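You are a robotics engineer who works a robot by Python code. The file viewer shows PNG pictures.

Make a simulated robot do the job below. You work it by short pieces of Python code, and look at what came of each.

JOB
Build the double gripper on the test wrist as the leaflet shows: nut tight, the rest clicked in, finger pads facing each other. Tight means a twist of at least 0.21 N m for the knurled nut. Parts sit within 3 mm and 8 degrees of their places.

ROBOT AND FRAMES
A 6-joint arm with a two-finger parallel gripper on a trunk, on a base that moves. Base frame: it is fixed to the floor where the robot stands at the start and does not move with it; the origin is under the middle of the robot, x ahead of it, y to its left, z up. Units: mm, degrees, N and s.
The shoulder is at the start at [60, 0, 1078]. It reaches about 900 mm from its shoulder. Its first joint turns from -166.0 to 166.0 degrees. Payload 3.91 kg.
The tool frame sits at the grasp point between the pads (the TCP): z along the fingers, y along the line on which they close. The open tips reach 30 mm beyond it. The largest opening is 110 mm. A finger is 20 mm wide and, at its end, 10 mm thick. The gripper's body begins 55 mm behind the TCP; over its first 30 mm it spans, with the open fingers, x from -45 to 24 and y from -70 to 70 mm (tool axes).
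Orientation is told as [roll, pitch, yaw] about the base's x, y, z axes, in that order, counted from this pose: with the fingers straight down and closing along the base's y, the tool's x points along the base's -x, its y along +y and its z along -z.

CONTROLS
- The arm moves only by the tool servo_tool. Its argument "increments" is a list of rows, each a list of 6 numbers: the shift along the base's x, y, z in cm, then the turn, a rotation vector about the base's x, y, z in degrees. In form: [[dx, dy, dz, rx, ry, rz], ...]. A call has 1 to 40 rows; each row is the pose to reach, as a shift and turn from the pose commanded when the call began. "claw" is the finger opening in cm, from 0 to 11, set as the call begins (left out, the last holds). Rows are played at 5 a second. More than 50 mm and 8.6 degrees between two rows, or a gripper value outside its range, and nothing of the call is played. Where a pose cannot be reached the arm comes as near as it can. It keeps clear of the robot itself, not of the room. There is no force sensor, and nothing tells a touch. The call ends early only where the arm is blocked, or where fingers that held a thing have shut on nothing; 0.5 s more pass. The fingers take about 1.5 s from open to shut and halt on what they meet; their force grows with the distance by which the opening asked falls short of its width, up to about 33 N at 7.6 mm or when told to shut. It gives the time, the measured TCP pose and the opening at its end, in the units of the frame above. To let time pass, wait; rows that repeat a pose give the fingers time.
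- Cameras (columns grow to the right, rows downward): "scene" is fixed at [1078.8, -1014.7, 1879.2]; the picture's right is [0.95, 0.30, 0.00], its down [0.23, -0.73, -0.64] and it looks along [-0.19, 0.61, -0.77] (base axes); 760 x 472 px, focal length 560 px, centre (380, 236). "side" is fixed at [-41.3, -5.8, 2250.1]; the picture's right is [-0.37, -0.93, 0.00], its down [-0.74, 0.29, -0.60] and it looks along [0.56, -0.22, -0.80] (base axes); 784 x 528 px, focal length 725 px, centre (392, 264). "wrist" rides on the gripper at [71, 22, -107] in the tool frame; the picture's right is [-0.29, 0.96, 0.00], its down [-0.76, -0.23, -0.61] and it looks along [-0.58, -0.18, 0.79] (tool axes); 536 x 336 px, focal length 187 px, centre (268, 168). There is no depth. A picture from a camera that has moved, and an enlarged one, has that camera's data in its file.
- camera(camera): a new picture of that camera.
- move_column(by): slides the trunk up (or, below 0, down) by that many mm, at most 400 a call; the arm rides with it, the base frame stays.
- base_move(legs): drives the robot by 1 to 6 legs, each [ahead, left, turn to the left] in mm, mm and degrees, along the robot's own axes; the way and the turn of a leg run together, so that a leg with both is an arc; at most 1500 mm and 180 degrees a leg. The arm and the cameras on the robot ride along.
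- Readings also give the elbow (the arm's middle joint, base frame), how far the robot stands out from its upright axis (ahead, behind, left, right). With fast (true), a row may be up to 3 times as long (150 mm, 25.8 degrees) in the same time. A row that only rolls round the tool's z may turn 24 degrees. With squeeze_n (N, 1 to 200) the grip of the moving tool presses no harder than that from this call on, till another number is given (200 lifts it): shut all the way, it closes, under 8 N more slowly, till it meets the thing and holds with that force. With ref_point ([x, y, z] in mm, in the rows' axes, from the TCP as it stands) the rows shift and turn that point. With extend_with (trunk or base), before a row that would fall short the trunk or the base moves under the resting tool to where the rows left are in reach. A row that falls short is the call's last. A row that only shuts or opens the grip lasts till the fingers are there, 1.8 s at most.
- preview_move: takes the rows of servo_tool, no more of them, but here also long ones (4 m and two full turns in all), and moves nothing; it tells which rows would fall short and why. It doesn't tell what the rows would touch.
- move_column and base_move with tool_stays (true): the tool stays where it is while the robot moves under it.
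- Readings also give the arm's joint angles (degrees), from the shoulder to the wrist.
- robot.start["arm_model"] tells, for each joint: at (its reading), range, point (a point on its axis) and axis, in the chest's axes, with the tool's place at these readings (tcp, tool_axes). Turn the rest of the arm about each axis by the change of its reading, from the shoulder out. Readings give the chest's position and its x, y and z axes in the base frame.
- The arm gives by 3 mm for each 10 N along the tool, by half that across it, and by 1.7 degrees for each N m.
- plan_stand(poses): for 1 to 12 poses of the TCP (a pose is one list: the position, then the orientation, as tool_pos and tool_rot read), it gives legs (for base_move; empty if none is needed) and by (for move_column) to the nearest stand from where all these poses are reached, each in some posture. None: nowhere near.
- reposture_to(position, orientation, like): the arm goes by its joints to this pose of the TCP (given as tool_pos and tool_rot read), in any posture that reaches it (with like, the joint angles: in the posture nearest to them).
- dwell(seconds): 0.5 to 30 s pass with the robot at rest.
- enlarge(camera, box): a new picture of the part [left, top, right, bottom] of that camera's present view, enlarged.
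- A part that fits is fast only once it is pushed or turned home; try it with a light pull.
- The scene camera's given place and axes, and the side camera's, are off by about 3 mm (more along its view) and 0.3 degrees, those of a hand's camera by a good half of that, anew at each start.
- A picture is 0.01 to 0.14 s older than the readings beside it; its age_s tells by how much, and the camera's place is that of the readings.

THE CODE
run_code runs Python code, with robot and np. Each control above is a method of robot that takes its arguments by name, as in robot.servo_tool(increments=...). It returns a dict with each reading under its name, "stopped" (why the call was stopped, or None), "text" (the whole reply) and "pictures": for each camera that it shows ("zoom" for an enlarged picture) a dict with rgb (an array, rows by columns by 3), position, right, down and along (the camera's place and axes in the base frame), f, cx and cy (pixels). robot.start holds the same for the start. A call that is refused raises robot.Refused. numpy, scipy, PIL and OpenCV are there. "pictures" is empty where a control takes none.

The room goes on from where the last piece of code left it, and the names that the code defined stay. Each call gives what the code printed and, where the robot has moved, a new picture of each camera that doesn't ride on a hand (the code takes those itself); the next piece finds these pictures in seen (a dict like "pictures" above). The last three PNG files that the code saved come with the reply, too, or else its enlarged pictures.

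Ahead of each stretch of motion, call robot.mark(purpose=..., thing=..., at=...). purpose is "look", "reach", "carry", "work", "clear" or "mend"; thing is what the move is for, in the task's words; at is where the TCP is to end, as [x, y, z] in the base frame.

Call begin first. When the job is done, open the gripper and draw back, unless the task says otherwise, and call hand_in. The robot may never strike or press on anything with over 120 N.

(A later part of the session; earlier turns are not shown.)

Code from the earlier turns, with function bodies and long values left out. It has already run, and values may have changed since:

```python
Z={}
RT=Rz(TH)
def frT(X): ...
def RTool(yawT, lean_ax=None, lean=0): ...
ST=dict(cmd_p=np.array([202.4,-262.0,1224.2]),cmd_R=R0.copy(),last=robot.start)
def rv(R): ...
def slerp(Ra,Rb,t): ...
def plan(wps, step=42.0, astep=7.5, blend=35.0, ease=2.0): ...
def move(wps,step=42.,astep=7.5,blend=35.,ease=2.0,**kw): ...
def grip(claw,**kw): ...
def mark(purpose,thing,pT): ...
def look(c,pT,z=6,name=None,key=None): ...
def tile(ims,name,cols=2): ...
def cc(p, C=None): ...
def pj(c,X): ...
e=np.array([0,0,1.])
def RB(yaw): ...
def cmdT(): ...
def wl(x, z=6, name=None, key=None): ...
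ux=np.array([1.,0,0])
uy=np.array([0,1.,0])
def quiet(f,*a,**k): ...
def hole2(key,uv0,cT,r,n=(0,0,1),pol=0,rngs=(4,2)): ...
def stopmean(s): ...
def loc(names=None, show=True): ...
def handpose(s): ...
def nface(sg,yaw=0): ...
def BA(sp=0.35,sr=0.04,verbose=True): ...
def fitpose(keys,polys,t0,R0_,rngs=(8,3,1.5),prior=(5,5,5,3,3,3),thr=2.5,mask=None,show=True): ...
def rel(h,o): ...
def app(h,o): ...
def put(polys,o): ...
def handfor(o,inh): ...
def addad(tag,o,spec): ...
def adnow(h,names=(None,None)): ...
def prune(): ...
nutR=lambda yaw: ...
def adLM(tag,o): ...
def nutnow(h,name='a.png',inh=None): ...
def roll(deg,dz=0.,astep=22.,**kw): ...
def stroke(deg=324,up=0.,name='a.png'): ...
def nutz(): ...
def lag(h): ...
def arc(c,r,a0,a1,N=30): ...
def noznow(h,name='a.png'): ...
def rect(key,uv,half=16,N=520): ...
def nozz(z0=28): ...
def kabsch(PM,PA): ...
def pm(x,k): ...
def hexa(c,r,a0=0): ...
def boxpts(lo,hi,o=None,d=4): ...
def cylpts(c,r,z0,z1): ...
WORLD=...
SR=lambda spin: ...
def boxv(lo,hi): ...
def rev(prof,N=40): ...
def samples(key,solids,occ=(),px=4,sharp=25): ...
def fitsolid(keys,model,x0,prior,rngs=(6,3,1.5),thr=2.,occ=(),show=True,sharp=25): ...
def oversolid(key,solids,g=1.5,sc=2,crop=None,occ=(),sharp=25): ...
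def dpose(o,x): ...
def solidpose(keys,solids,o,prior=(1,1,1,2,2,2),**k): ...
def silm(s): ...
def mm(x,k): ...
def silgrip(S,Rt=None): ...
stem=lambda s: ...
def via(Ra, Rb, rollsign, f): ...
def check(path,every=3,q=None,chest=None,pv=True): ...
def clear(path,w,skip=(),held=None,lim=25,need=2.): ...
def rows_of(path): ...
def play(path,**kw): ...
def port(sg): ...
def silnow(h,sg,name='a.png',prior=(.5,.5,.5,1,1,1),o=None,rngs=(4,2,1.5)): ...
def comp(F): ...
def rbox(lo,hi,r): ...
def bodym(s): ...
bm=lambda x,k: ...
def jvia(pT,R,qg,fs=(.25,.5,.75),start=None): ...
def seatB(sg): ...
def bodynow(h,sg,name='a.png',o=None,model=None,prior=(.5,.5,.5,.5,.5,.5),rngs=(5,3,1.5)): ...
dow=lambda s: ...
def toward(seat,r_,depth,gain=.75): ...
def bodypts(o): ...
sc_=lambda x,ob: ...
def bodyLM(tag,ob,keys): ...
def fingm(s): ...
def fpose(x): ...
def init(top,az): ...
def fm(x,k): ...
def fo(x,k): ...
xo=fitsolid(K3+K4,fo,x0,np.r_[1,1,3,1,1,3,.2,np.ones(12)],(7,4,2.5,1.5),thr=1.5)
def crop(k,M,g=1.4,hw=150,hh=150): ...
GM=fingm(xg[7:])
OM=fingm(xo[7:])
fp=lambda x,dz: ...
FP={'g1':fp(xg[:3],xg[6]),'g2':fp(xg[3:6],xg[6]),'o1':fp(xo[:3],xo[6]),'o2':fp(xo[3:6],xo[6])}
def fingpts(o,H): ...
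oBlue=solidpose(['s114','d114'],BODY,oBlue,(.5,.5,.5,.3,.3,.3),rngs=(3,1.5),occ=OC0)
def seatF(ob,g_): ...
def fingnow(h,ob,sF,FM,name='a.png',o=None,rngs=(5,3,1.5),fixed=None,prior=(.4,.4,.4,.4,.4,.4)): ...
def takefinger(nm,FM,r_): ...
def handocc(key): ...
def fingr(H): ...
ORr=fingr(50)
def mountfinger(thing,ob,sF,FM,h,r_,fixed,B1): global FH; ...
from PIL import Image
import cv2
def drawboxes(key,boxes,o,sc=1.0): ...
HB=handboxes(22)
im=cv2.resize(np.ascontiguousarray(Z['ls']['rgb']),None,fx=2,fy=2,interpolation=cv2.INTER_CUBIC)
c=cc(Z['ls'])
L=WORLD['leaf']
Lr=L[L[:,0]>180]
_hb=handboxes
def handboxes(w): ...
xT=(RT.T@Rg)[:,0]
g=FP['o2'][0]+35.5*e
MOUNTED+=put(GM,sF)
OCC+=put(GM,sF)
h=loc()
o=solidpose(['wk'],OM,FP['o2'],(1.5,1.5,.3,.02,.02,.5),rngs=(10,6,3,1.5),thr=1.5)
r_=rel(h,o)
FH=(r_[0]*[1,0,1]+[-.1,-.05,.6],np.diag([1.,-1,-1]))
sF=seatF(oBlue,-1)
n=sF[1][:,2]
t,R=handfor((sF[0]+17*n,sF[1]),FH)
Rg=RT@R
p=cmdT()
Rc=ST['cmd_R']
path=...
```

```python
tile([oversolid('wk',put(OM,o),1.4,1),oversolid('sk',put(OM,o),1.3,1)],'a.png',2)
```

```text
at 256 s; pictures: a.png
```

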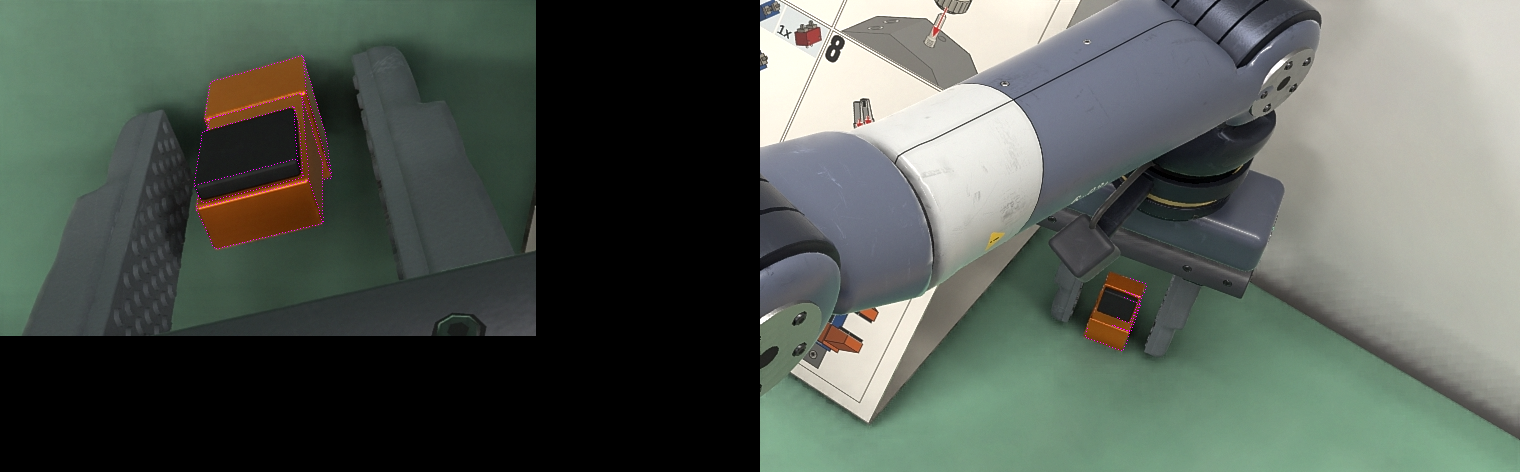

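```python
def handboxes(w):
    B=_hb(w);B['body']=([-30,-70,-85],[26,70,-55]);B['body2']=([-34,-64,-120],[32,64,-85]);B['wr']=([-44,-44,-255],[44,44,-120]);return B
path=plan([(p+26*e+7*xT+4*ux,None),(p+75*xT+68*e+20*ux,None),(np.array([250,120,1060.]),slerp(Rc,Rg,.45)),(t+50*n,Rg),(t,None)],blend=35,astep=8,step=36,ease=3)
check(path,4);clear(path,22,['table','o2'],held=([-11,-11,-15],[14.5,11,36]),lim=60,need=4)
r=grip(0,squeeze_n=200);assert 19.5<r['gripper_width']<23;del WORLD['o2']
mark('carry','orange finger',t);play(path)
h=loc();o,r_=fingnow(h,oBlue,sF,ORr,fixed='dN',prior=(.5,.2,.4,.2,.2,.2))
```

```text
0 [261. 314. 903.] [ 14.  79.  18.   0.  83. -28.] 
4 [291. 235. 970.] [ 19.  60.  45.   1.  76. -33.] 
8 [ 253.  132. 1050.] [ 23.  40.  66.  13.  80. -35.] 
12 [ 157.   48. 1093.] [ 22.  25.  86.  28.  82. -31.] 
16 [  96.   22. 1064.] [ 17.  23.  97.  35.  75. -31.] 
every row is in reach
  clearance {'leaf': (12.4, 'body2', 1), 'wall': (30.6, 'wr', 0), 'blueM': (5.5, 'held', 16), 'nozzle': (59.6, 'f+', 16)}
#129 t=256.5 at [259.89 316.42 895.6 ] err [1.17 0.43 0.3 ] rot [-0.22  0.05  0.11] w 21.6 q [13.5, 80.6, 0.0, 15.6, 0.0, 84.0, -28.1] 
#130 t=260.3 at [  95.97   20.12 1063.9 ] err [-0.12 -1.83 -0.49] rot [-0.19 -0.01  0.07] w 21.6 q [17.2, 22.6, 0.0, 97.2, 34.6, 75.1, -30.9] 
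  LOC ['screwA', 'screwB', 'screwC', 'A1p', 'ntip', 'rs-1', 'rs1'] cost 8.9 TCP [  96.28   21.15 1064.29] err [ 0.19 -0.81 -0.1 ] rot [-0.08 -0.08  0.06]
  solid [ 0.29 -0.18  0.39  0.19 -0.   -0.12] res 0.23 {'wF130': 85, 'dN': 63}
  in hand [-0.12 -0.07 35.49] off seat [ 1.05  0.28 17.51] rot [0.08 0.13 0.01]
  body seen off by [ 0.14 -0.12 -0.11]
at 260 s; pictures: scene, side, a.png
```

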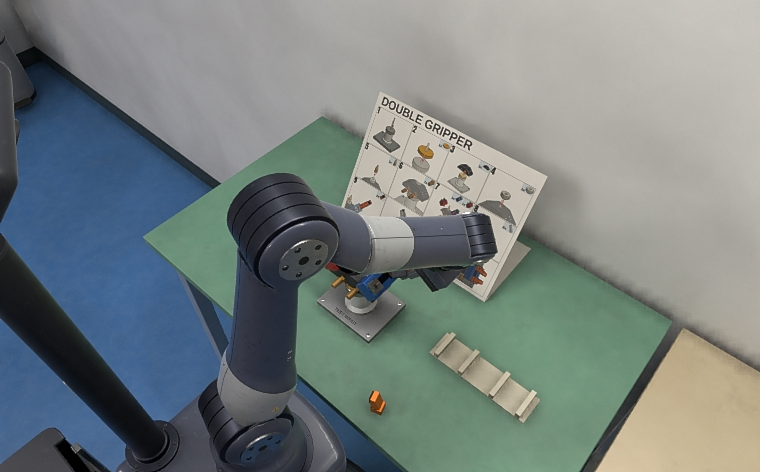

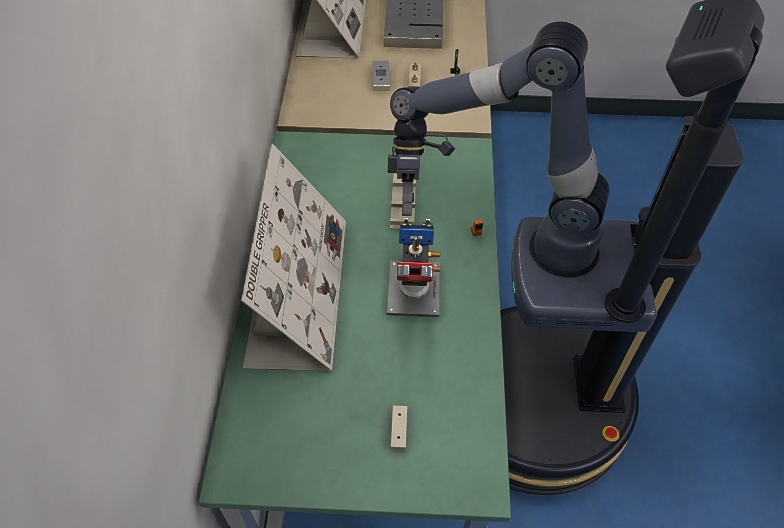

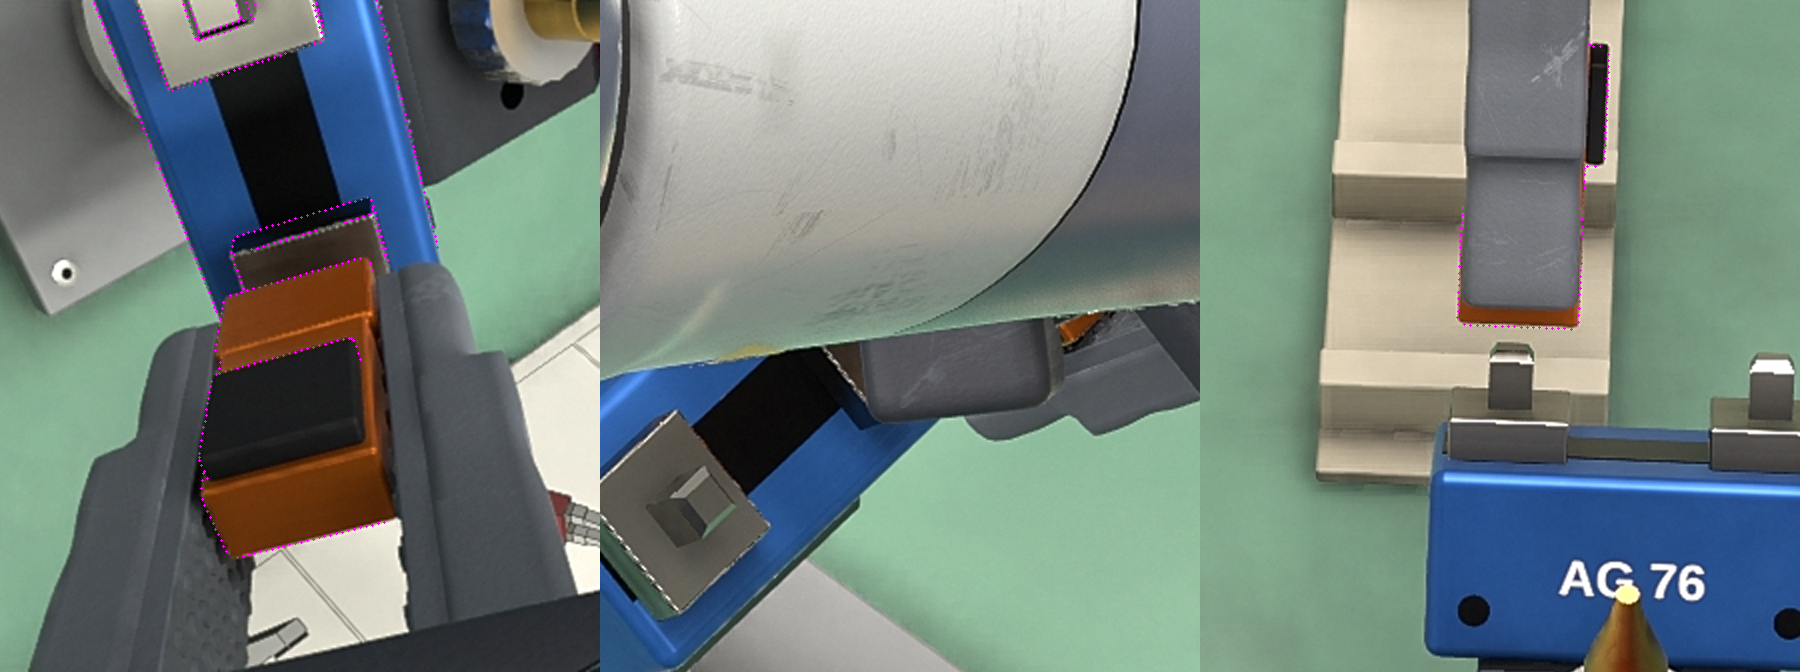

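```python
FH=rel(h,o);r_=(r_[0]+[.25,0,0],r_[1])
h,o,r_=mountfinger('orange finger',oBlue,sF,ORr,h,r_,'dN',np.array([0,-.3,0]))
```

```text
#131 t=262.1 at [  88.62   22.09 1052.9 ] err [ 0.44 -0.58 -0.53] rot [-0.09 -0.11  0.17] w 21.6 q [15.9, 23.5, 0.0, 98.2, 35.3, 72.8, -31.1] 
  LOC ['screwA', 'screwB', 'screwC', 'A1p', 'ntip', 'rs-1', 'rs1'] cost 9.8 TCP [  87.71   22.21 1052.92] err [-0.48 -0.46 -0.51] rot [-0.09 -0.05  0.08]
  solid [ 0.09  0.01 -0.02  0.07 -0.12 -0.  ] res 0.22 {'wF131': 85, 'dN': 63}
  in hand [-0.13 -0.15 35.45] off seat [-0.01 -0.12  3.32] rot [0.17 0.16 0.07]
  body seen off by [ 0.12 -0.04 -0.08]
#132 t=263.4 at [  85.31   23.12 1050.4 ] err [3.82 0.61 6.33] rot [0.01 0.19 0.07] w 21.6 q [15.6, 23.9, 0.0, 98.5, 35.6, 72.1, -31.3] 
  LOC ['screwA', 'screwB', 'screwC', 'ntip', 'rs-1', 'rs1'] cost 8.0 TCP [  86.2    22.2  1050.02] err [ 4.71 -0.31  5.95] rot [-0.01  0.08  0.06]
  solid [-0.1  -0.15 -0.21 -0.25 -0.04  0.26] res 0.23 {'wF132': 86, 'dN': 58}
  in hand [ 0.03 -0.11 35.72] off seat [ 0.11  0.19 -0.19] rot [-0.05 -0.17  0.12]
  body seen off by [ 0.07  0.   -0.1 ]
#133 t=264.4 at [  85.21   23.08 1050.4 ] err [-2.37  0.58 -1.58] rot [0.01 0.09 0.07] w 21.6 q [15.9, 23.7, 0.0, 98.6, 35.6, 72.4, -31.4] 
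  LOC ['screwA', 'screwB', 'screwC', 'ntip', 'rs-1', 'rs1'] cost 9.1 TCP [  86.12   22.2  1050.06] err [-1.46 -0.3  -1.92] rot [-0.08  0.05  0.03]
  solid [-0.07 -0.04 -0.14 -0.13  0.03  0.13] res 0.24 {'wF133': 85, 'dN': 47}
  in hand [ 0.07 -0.13 35.88] off seat [ 0.19  0.14 -0.36] rot [-0.04 -0.4   0.09]
  body seen off by [ 0.11 -0.06 -0.09]
at 264 s; pictures: scene, side, a.png
```

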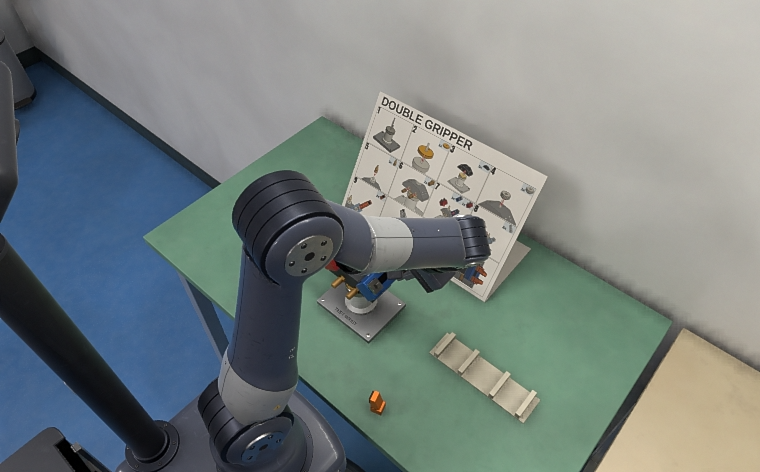

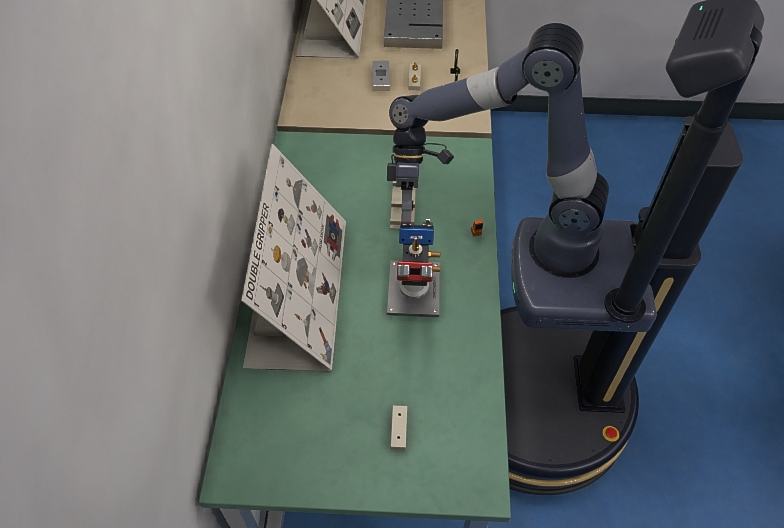

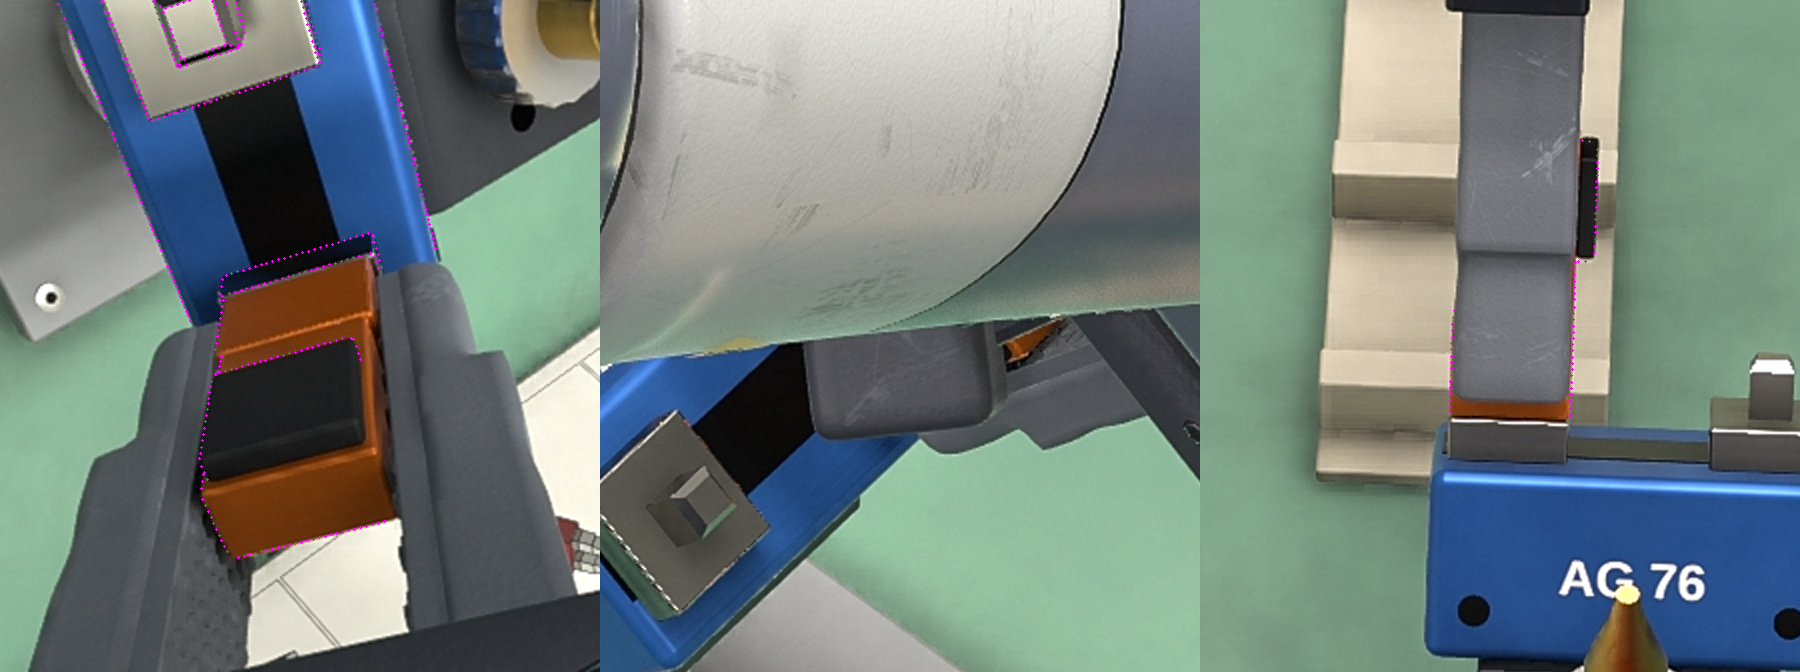

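```python
sO2=sF;WORLD['o2M']=fingpts(sF,50)
p=cmdT();Rc=ST['cmd_R'];Rg=RTool(xo[2]);xT=(RT.T@Rg)[:,0];g=FP['o1'][0]+35.5*e
path=plan([(p+62*n,None),(np.array([185,-75,1050.]),slerp(Rc,Rg,.7)),(g+70*e+8*xT,Rg),(g,None)],blend=25,astep=8.2,step=34,ease=3)
print(len(path))
try: check(path,2)
except Exception as ex: print(ex)
clear(path,38,lim=60,need=4.5)
look('side',[150,-220,920],3,None,'d1');look('scene',[150,-220,920],3,None,'s1')
HB=handboxes(38);hh=(g,RT.T@Rg)
tile([drawboxes('d1',HB,hh,1),drawboxes('s1',HB,hh,1)],'a.png',2)
```

```text
20
0 [  92.   22. 1059.] [ 17.  23.  97.  35.  74. -31.] 
2 [ 117.   21. 1092.] [ 20.  21.  93.  33.  81. -31.] 
4 [ 137.    0. 1091.] [ 21.  20.  93.  27.  84. -46.] 
6 [ 150.  -20. 1080.] [ 21.  19.  96.  21.  83. -61.] 
8 [ 163.  -40. 1069.] [ 21.  17.  99.  15.  80. -75.] 
10 [ 176.  -60. 1058.] [ 21.  14. 103.  10.  76. -90.] 
12 [ 185.  -85. 1038.] [  22.   11.  110.    5.   68. -104.] 
14 [ 186. -120.  998.] [  22.    9.  122.    2.   54. -118.] 
16 [ 184. -148.  945.] [  23.   12.  132.    0.   36. -130.] 
18 [ 179. -149.  904.] [  22.   21.  134.    0.   24. -129.] 
19 [ 178. -150.  895.] [  22.   23.  134.    0.   22. -129.] 
every row is in reach
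  clearance {'nut': (54.5, 'f+', 0), 'nozzle': (50.0, 'f+', 0), 'blueM': (15.5, 'f+', 0), 'o2M': (7.9, 'f+', 0), 'o1': (8.0, 'f-', 19), 'table': (5.3, 'f-', 19)}
at 264 s; pictures: scene, side, a.png
```

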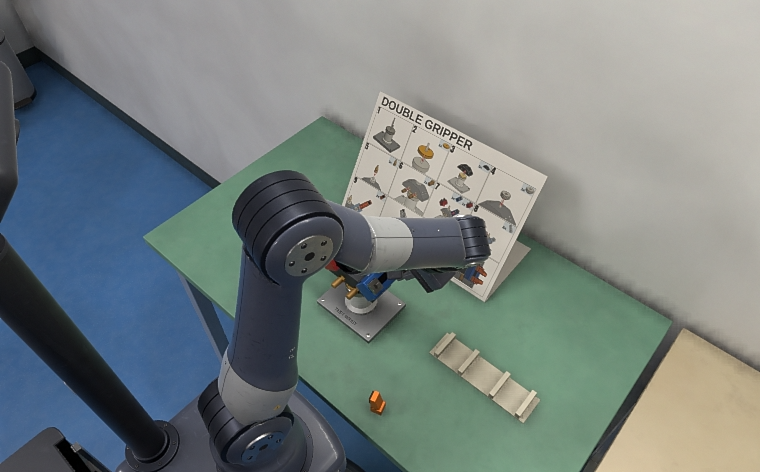

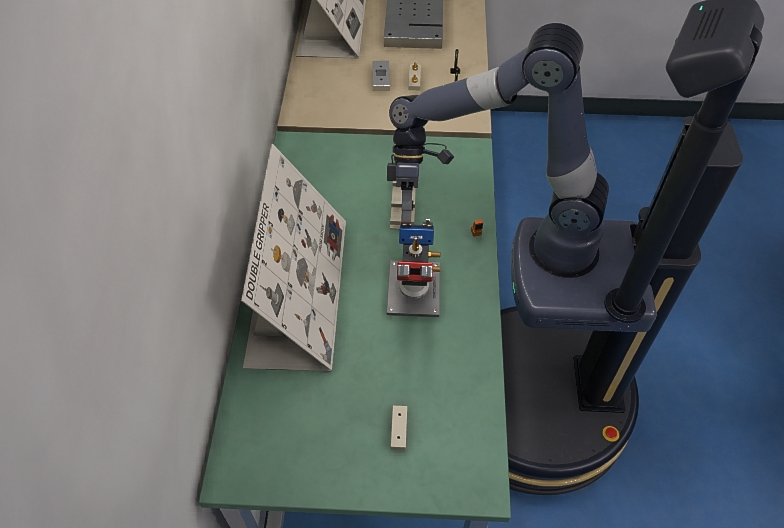

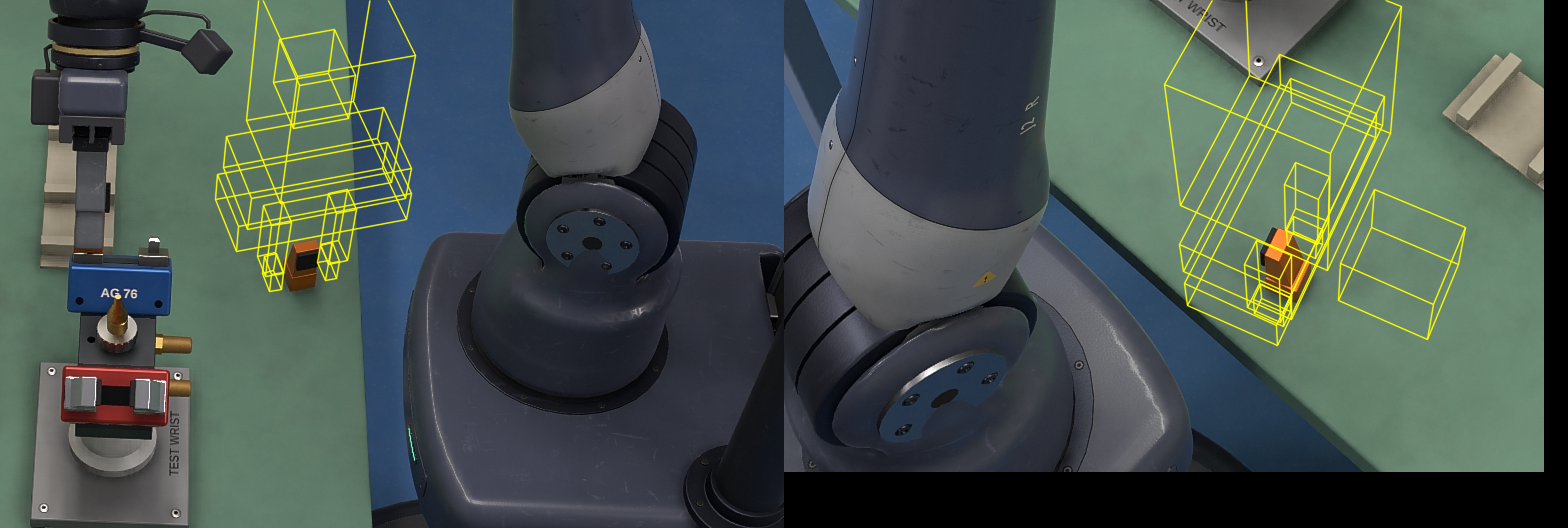

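```python
path=plan([(p+62*n,None),(np.array([180,-75,1055.]),slerp(Rc,Rg,.68)),(g+85*e+4*xT,Rg),(g,None)],blend=25,astep=8.2,step=34,ease=3)
check(path,4);clear(path,38,lim=60,need=4.5)
MOUNTED+=put(OM,sO2);OCC+=put(OM,sO2)
mark('clear','orange finger',p+62*n);grip(3.8)
mark('reach','orange finger',g);play(path);h=loc()
wl([0,0,10],3.6,None,'wk');look('side',g+20*e,6,None,'dk')
o=solidpose(['wk'],OM,FP['o1'],(1.,1.,.3,.02,.02,.5),rngs=(10,6,3,1.5),thr=1.5);r_=rel(h,o);print(o[0]-FP['o1'][0],r_[0],rv(r_[1]@np.diag([-1.,1,-1]).T))
tile([oversolid('wk',put(OM,o),1.4,1),oversolid('dk',put(OM,o),1.3,1)],'a.png',2)
```

```text
0 [  92.   22. 1059.] [ 17.  23.  98.  35.  74. -31.] 
4 [ 136.    1. 1092.] [ 21.  20.  93.  27.  84. -45.] 
8 [ 159.  -39. 1073.] [ 21.  17.  99.  16.  81. -73.] 
12 [ 179.  -83. 1046.] [  21.   11.  109.    6.   70. -101.] 
16 [ 182. -145.  975.] [  22.    6.  129.    0.   45. -128.] 
20 [ 178. -150.  895.] [  22.   23.  134.    0.   22. -129.] 
every row is in reach
  clearance {'nut': (54.3, 'f+', 0), 'nozzle': (49.8, 'f+', 0), 'blueM': (15.4, 'f+', 0), 'o2M': (7.9, 'f+', 0), 'o1': (8.0, 'f-', 20), 'table': (5.3, 'f-', 20)}
#134 t=265.6 at [  89.26   22.38 1051.2 ] err [ 1.68 -0.12 -0.78] rot [-0.09 -0.01 -0.03] w 37.5 q [16.0, 23.8, 0.0, 98.4, 35.4, 72.5, -31.4] 
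#135 t=270.3 at [ 179.23 -150.44  895.7 ] err [ 0.91 -0.87  0.4 ] rot [-0.33 -0.31 -0.11] w 37.5 q [21.4, 23.8, 0.0, 134.5, -0.9, 21.7, -127.2] 
  LOC ['screwB'] cost 0.3 TCP [ 178.83 -150.57  895.03] err [ 0.51 -1.   -0.26] rot [-0.32 -0.24 -0.16]
  solid [ 0.41 -0.37  0.67 -0.   -0.   -0.2 ] res 0.32 {'wk': 297}
[ 0.41 -0.37  0.67] [-0.   -0.86 34.57] [ 0.37 -0.14  0.04]
at 270 s; pictures: scene, side, a.png
```

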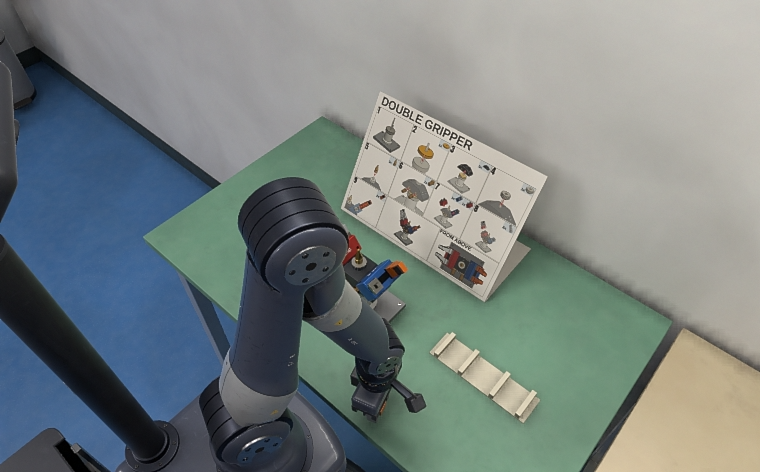

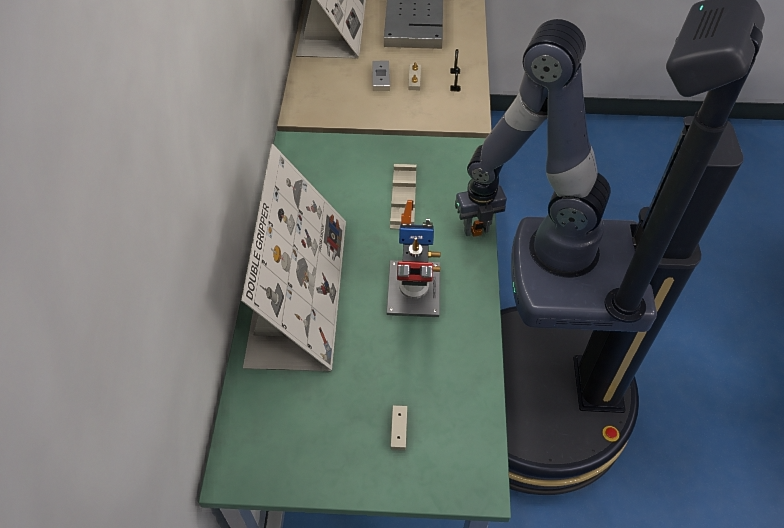

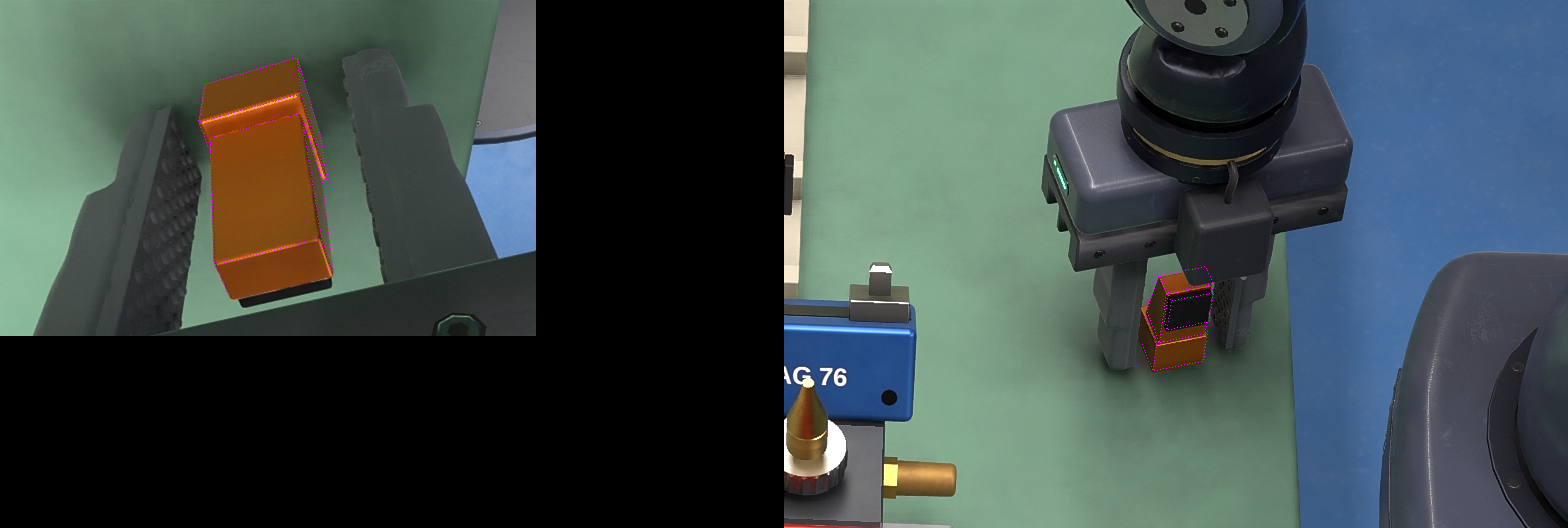

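```python
handboxes=_hb
FH=(np.array([r_[0][0]-.1,-.05,35.3]),np.diag([-1.,1,-1]))
sF=seatF(oBlue,1);n=sF[1][:,2];t,R=handfor((sF[0]+17*n,sF[1]),FH);Rg=RT@R;p=cmdT();Rc=ST['cmd_R'];print(sF[1][:,0],t,R)
path=plan([(p+75*e,None),(np.array([172,-88,1055.]),slerp(Rc,Rg,.45)),(t+42*n,Rg),(t,None)],blend=30,astep=8,step=36,ease=3)
check(path,3);clear(path,22,['table','o1'],held=([-14.5,-11,-15],[11,11,36]),lim=60,need=4)
r=grip(0,squeeze_n=200);assert 19.5<r['gripper_width']<23;del WORLD['o1']
mark('carry','orange finger',t);play(path)
h=loc();o,r_=fingnow(h,oBlue,sF,ORr,fixed='dN',prior=(.5,.2,.4,.2,.2,.2))
```

```text
[ 0.  1. -0.] [  95.68  -25.84 1063.85] [[-0.   -0.82 -0.58]
 [-1.    0.    0.  ]
 [ 0.    0.58 -0.82]]
0 [ 178. -150.  904.] [  21.   21.  134.    0.   24. -128.] 
3 [ 178. -142.  977.] [  21.    7.  128.    1.   47. -123.] 
6 [ 175. -114. 1020.] [  22.    9.  117.    6.   64. -104.] 
9 [ 168.  -87. 1053.] [ 23.  12. 108.  12.  75. -85.] 
12 [ 151.  -63. 1073.] [ 23.  14. 103.  19.  81. -65.] 
15 [ 131.  -39. 1088.] [ 23.  15. 101.  28.  82. -45.] 
18 [ 101.  -26. 1071.] [ 20.  16. 105.  34.  76. -33.] 
19 [  96.  -26. 1064.] [ 19.  17. 105.  34.  74. -34.] 
every row is in reach
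  clearance {'blueM': (4.9, 'held', 19), 'o2M': (19.1, 'held', 18), 'nut': (59.6, 'held', 19), 'nozzle': (59.4, 'f+', 19)}
#136 t=271.0 at [ 179.02 -150.2   895.5 ] err [ 0.7  -0.64  0.2 ] rot [-0.33 -0.31 -0.11] w 21.2 q [21.3, 23.9, 0.0, 134.5, -0.9, 21.7, -127.0] 
#137 t=275.4 at [  94.41  -26.27 1062.5 ] err [-1.27 -0.43 -1.35] rot [-0.29 -0.31  0.07] w 21.2 q [19.2, 16.7, 0.0, 105.6, 34.1, 74.1, -33.6] 
  LOC ['screwA', 'screwB', 'screwC', 'ntip', 'rs-1'] cost 3.4 TCP [  95.01  -26.47 1062.2 ] err [-0.67 -0.63 -1.65] rot [-0.27 -0.2   0.04]
  solid [ 0.22 -0.1   0.54  0.04 -0.11 -0.09] res 0.23 {'wF137': 53, 'dN': 62}
  in hand [ 0.    0.08 34.73] off seat [-0.88 -0.39 15.84] rot [-0.32  0.17 -0.17]
  body seen off by [-0.1   0.07 -0.12]
at 275 s; pictures: scene, side, a.png
```

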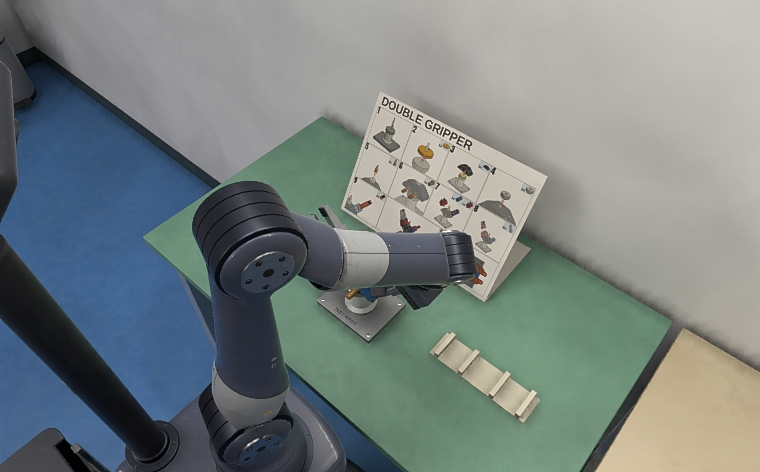

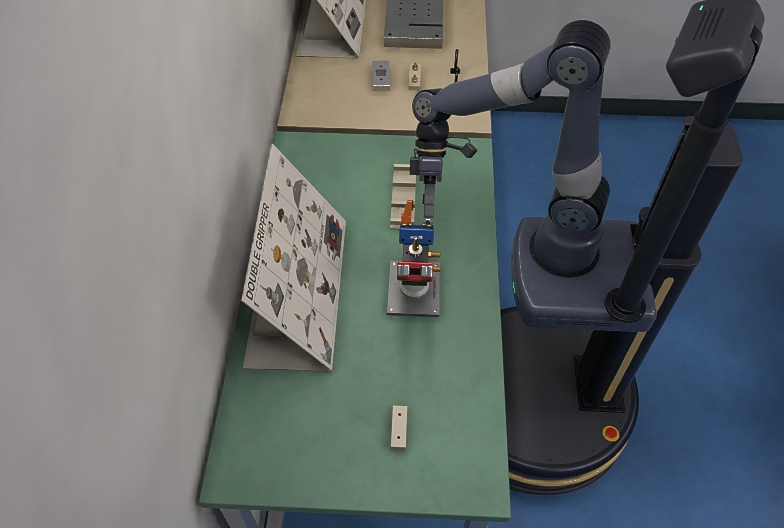

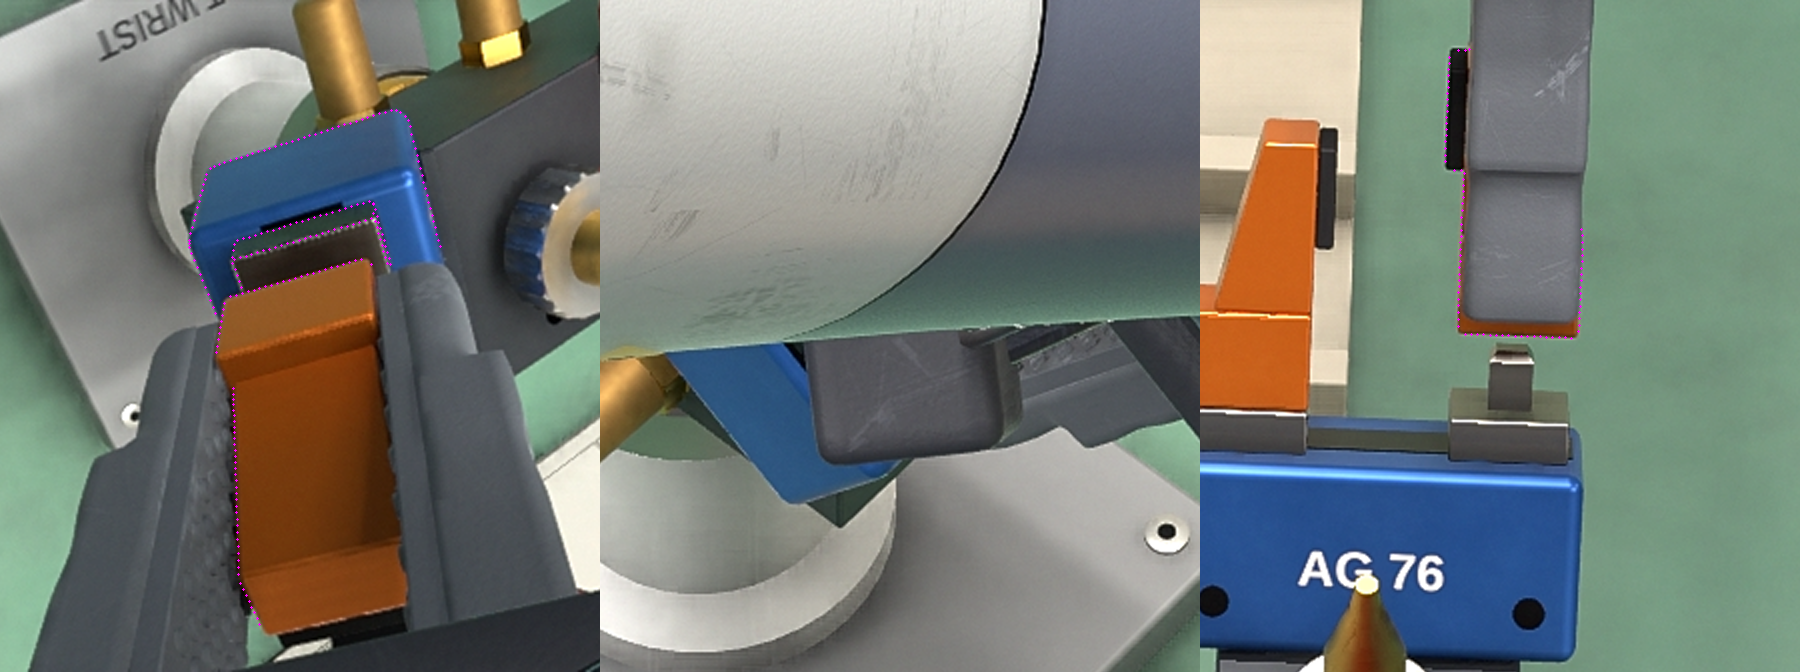

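```python
FH=rel(h,o);r_=(r_[0]+[-.2,0,0],r_[1])
mark('work','orange finger',h[0]-r_[0][2]*n)
move([(toward(sF,r_,r_[0][2]-1.,.55),None),(toward(sF,r_,4,.55),None)],step=3,blend=.5);h=loc();o,r_=fingnow(h,oBlue,sF,ORr,'a.png',fixed='dN')
B1=.6*(h[0]-cmdT())
if r_[0][2]<8:
    move([(h[0]-r_[0][2]*n-B1+comp(-25*n),None)],step=3);h=loc();o,r_=fingnow(h,oBlue,sF,ORr,'a.png',fixed='dN',rngs=(8,4,2,1.5))
    if r_[0][2]<.8:
        FH=rel(h,o);move([(h[0]-B1+comp(8*n),None)],step=5);h=loc();o,r_=fingnow(h,oBlue,sF,ORr,'a.png',fixed='dN')
```

```text
#138 t=276.8 at [  87.13  -24.94 1052.8 ] err [-1.57  0.31 -1.49] rot [-0.19 -0.31  0.07] w 21.2 q [18.0, 17.4, 0.0, 106.6, 34.8, 72.0, -33.8] 
  LOC ['screwA', 'screwB', 'screwC', 'ntip', 'rs-1'] cost 4.9 TCP [  87.5   -25.64 1053.08] err [-1.2  -0.39 -1.21] rot [-0.19 -0.21  0.02]
  solid [ 0.13  0.05 -0.12 -0.15 -0.24  0.03] res 0.23 {'wF138': 53, 'dN': 61}
  in hand [-0.05 -0.09 34.76] off seat [0.05 0.33 4.03] rot [-0.57  0.23 -0.21]
  body seen off by [-0.14  0.   -0.1 ]
#139 t=278.3 at [  86.42  -24.82 1050.1 ] err [4.83 0.58 5.73] rot [-0.19  0.19  0.17] w 21.2 q [17.7, 18.0, 0.0, 106.9, 35.4, 71.3, -34.3] 
  LOC ['screwA', 'screwB', 'screwC', 'ntip', 'rs-1'] cost 4.4 TCP [  85.88  -25.82 1049.54] err [ 4.29 -0.42  5.17] rot [-0.15  0.18  0.08]
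  solid [-0.16  0.06 -0.37 -0.03 -0.05 -0.18] res 0.22 {'wF139': 53, 'dN': 62}
  in hand [-0.06 -0.   35.12] off seat [-0.13 -0.05 -0.16] rot [ 0.02  0.01 -0.24]
  body seen off by [-0.11  0.01 -0.08]
#140 t=279.5 at [  86.38  -24.73 1050.2 ] err [-1.6   0.86 -2.03] rot [-0.29  0.19  0.17] w 21.2 q [18.1, 17.8, 0.0, 106.9, 35.3, 71.6, -34.4] 
  LOC ['screwA', 'screwB', 'screwC', 'ntip', 'rs-1'] cost 8.3 TCP [  85.83  -25.68 1049.58] err [-2.15 -0.1  -2.65] rot [-0.22  0.15  0.09]
  solid [ 0.05 -0.02 -0.03  0.05 -0.1  -0.11] res 0.14 {'wF140': 53, 'dN': 61}
  in hand [-0.04 -0.06 35.12] off seat [-0.04 -0.06 -0.15] rot [-0.11 -0.03 -0.33]
  body seen off by [-0.04 -0.   -0.04]
at 280 s; pictures: scene, side, a.png
```

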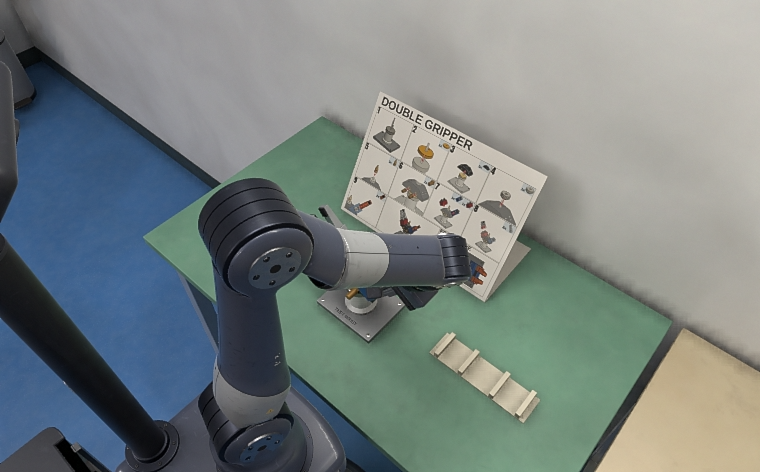

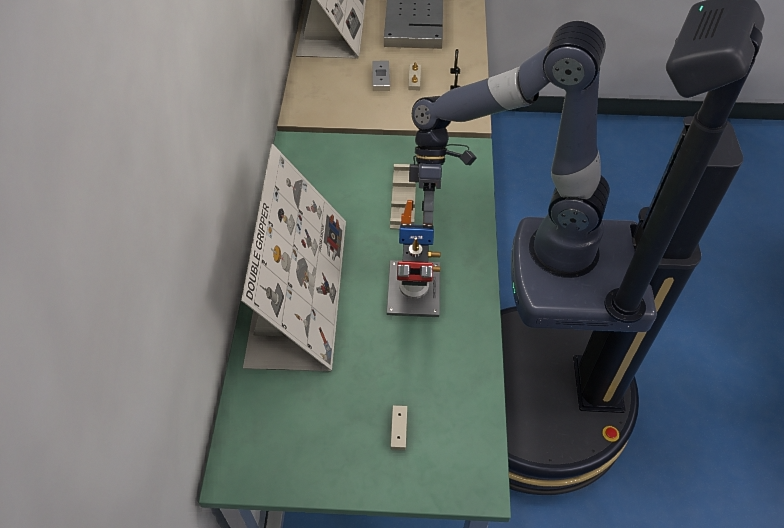

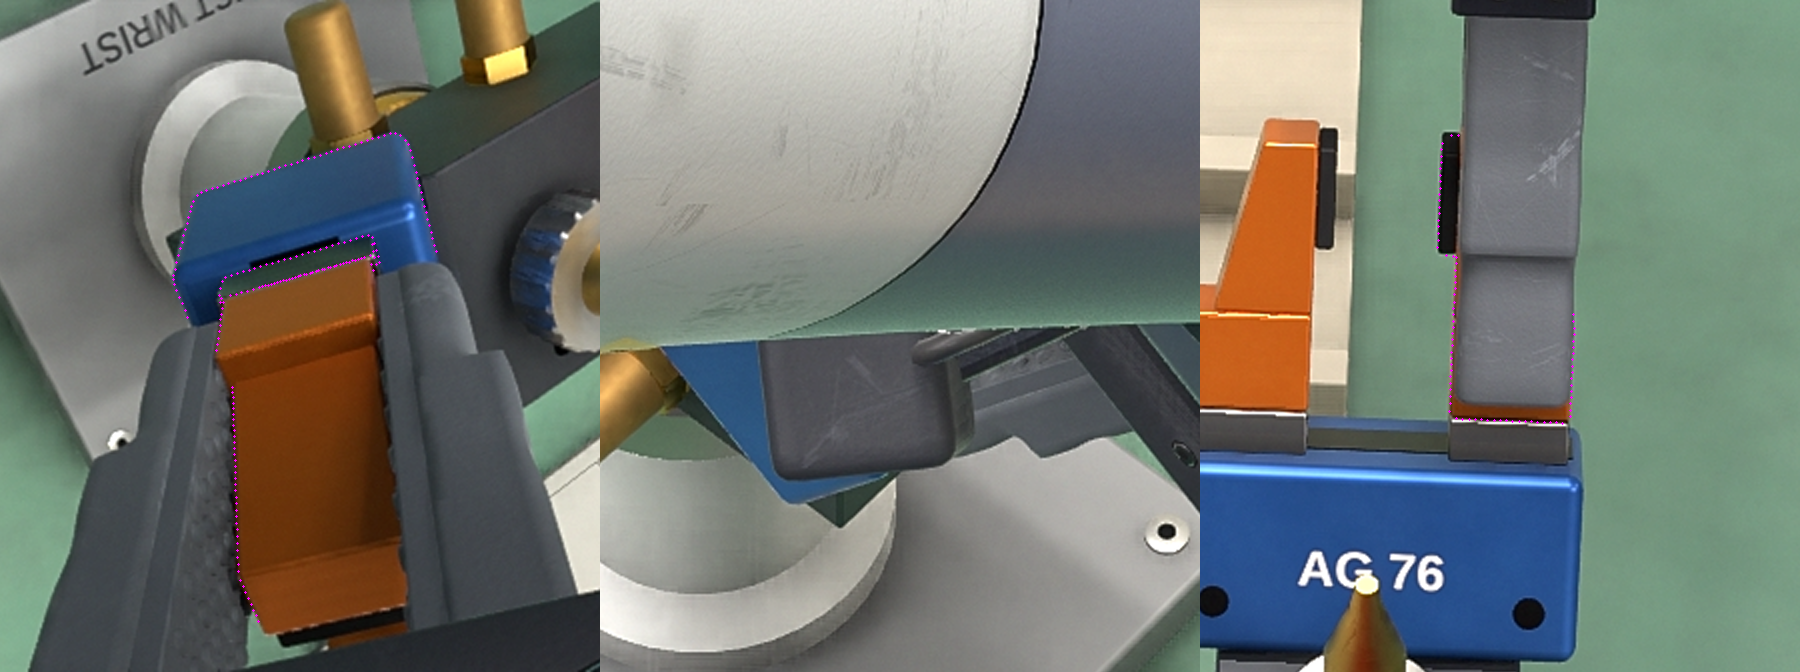

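```python
sO1=sF;WORLD['o1M']=fingpts(sF,50);p=cmdT()
path=plan([(p+160*n,None)],step=34,ease=3);check(path,3);clear(path,42,lim=60,need=4.5)
mark('clear','orange finger',p+160*n);grip(4.5);play(path);h=loc()
look('side',[0,0,1000],6,None,'fd');look('scene',[0,0,990],4,None,'fs');look('wrist',[0,0,985],3,None,'fw')
tile([Z['fd']['rgb'],Z['fs']['rgb']],'a.png',2);Image.fromarray(Z['fw']['rgb']).resize((1340,840),Image.BICUBIC).save('b.png')
```

```text
0 [  93.  -26. 1059.] [ 19.  17. 106.  35.  73. -34.] 
3 [ 134.  -26. 1118.] [ 25.  14.  98.  31.  86. -33.] 
6 [ 175.  -26. 1177.] [ 31.  13.  88.  30.  98. -32.] 
7 [ 180.  -26. 1183.] [ 32.  14.  86.  30.  99. -32.] 
every row is in reach
  clearance {'nut': (54.5, 'f+', 0), 'nozzle': (49.4, 'f+', 0), 'blueM': (17.3, 'f+', 0), 'o2M': (25.2, 'f+2', 0), 'o1M': (9.7, 'f+', 0)}
#141 t=280.3 at [  88.6   -26.03 1051.2 ] err [ 0.63 -0.44 -1.03] rot [-0.29  0.09  0.17] w 44.4 q [18.3, 17.8, 0.0, 106.6, 35.1, 72.0, -34.3] 
#142 t=282.3 at [ 181.72  -25.7  1184.2 ] err [ 1.73 -0.1   1.07] rot [-0.29  0.19  0.17] w 44.4 q [31.6, 13.7, 0.0, 86.2, 29.7, 99.2, -31.7] 
  LOC ['screwA', 'screwB', 'screwC', 'A1p', 'ntip', 'rs-1', 'rs1'] cost 9.1 TCP [ 181.52  -24.99 1183.42] err [1.52 0.61 0.29] rot [-0.23  0.17  0.07]
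at 282 s; pictures: scene, side, a.png, b.png
```

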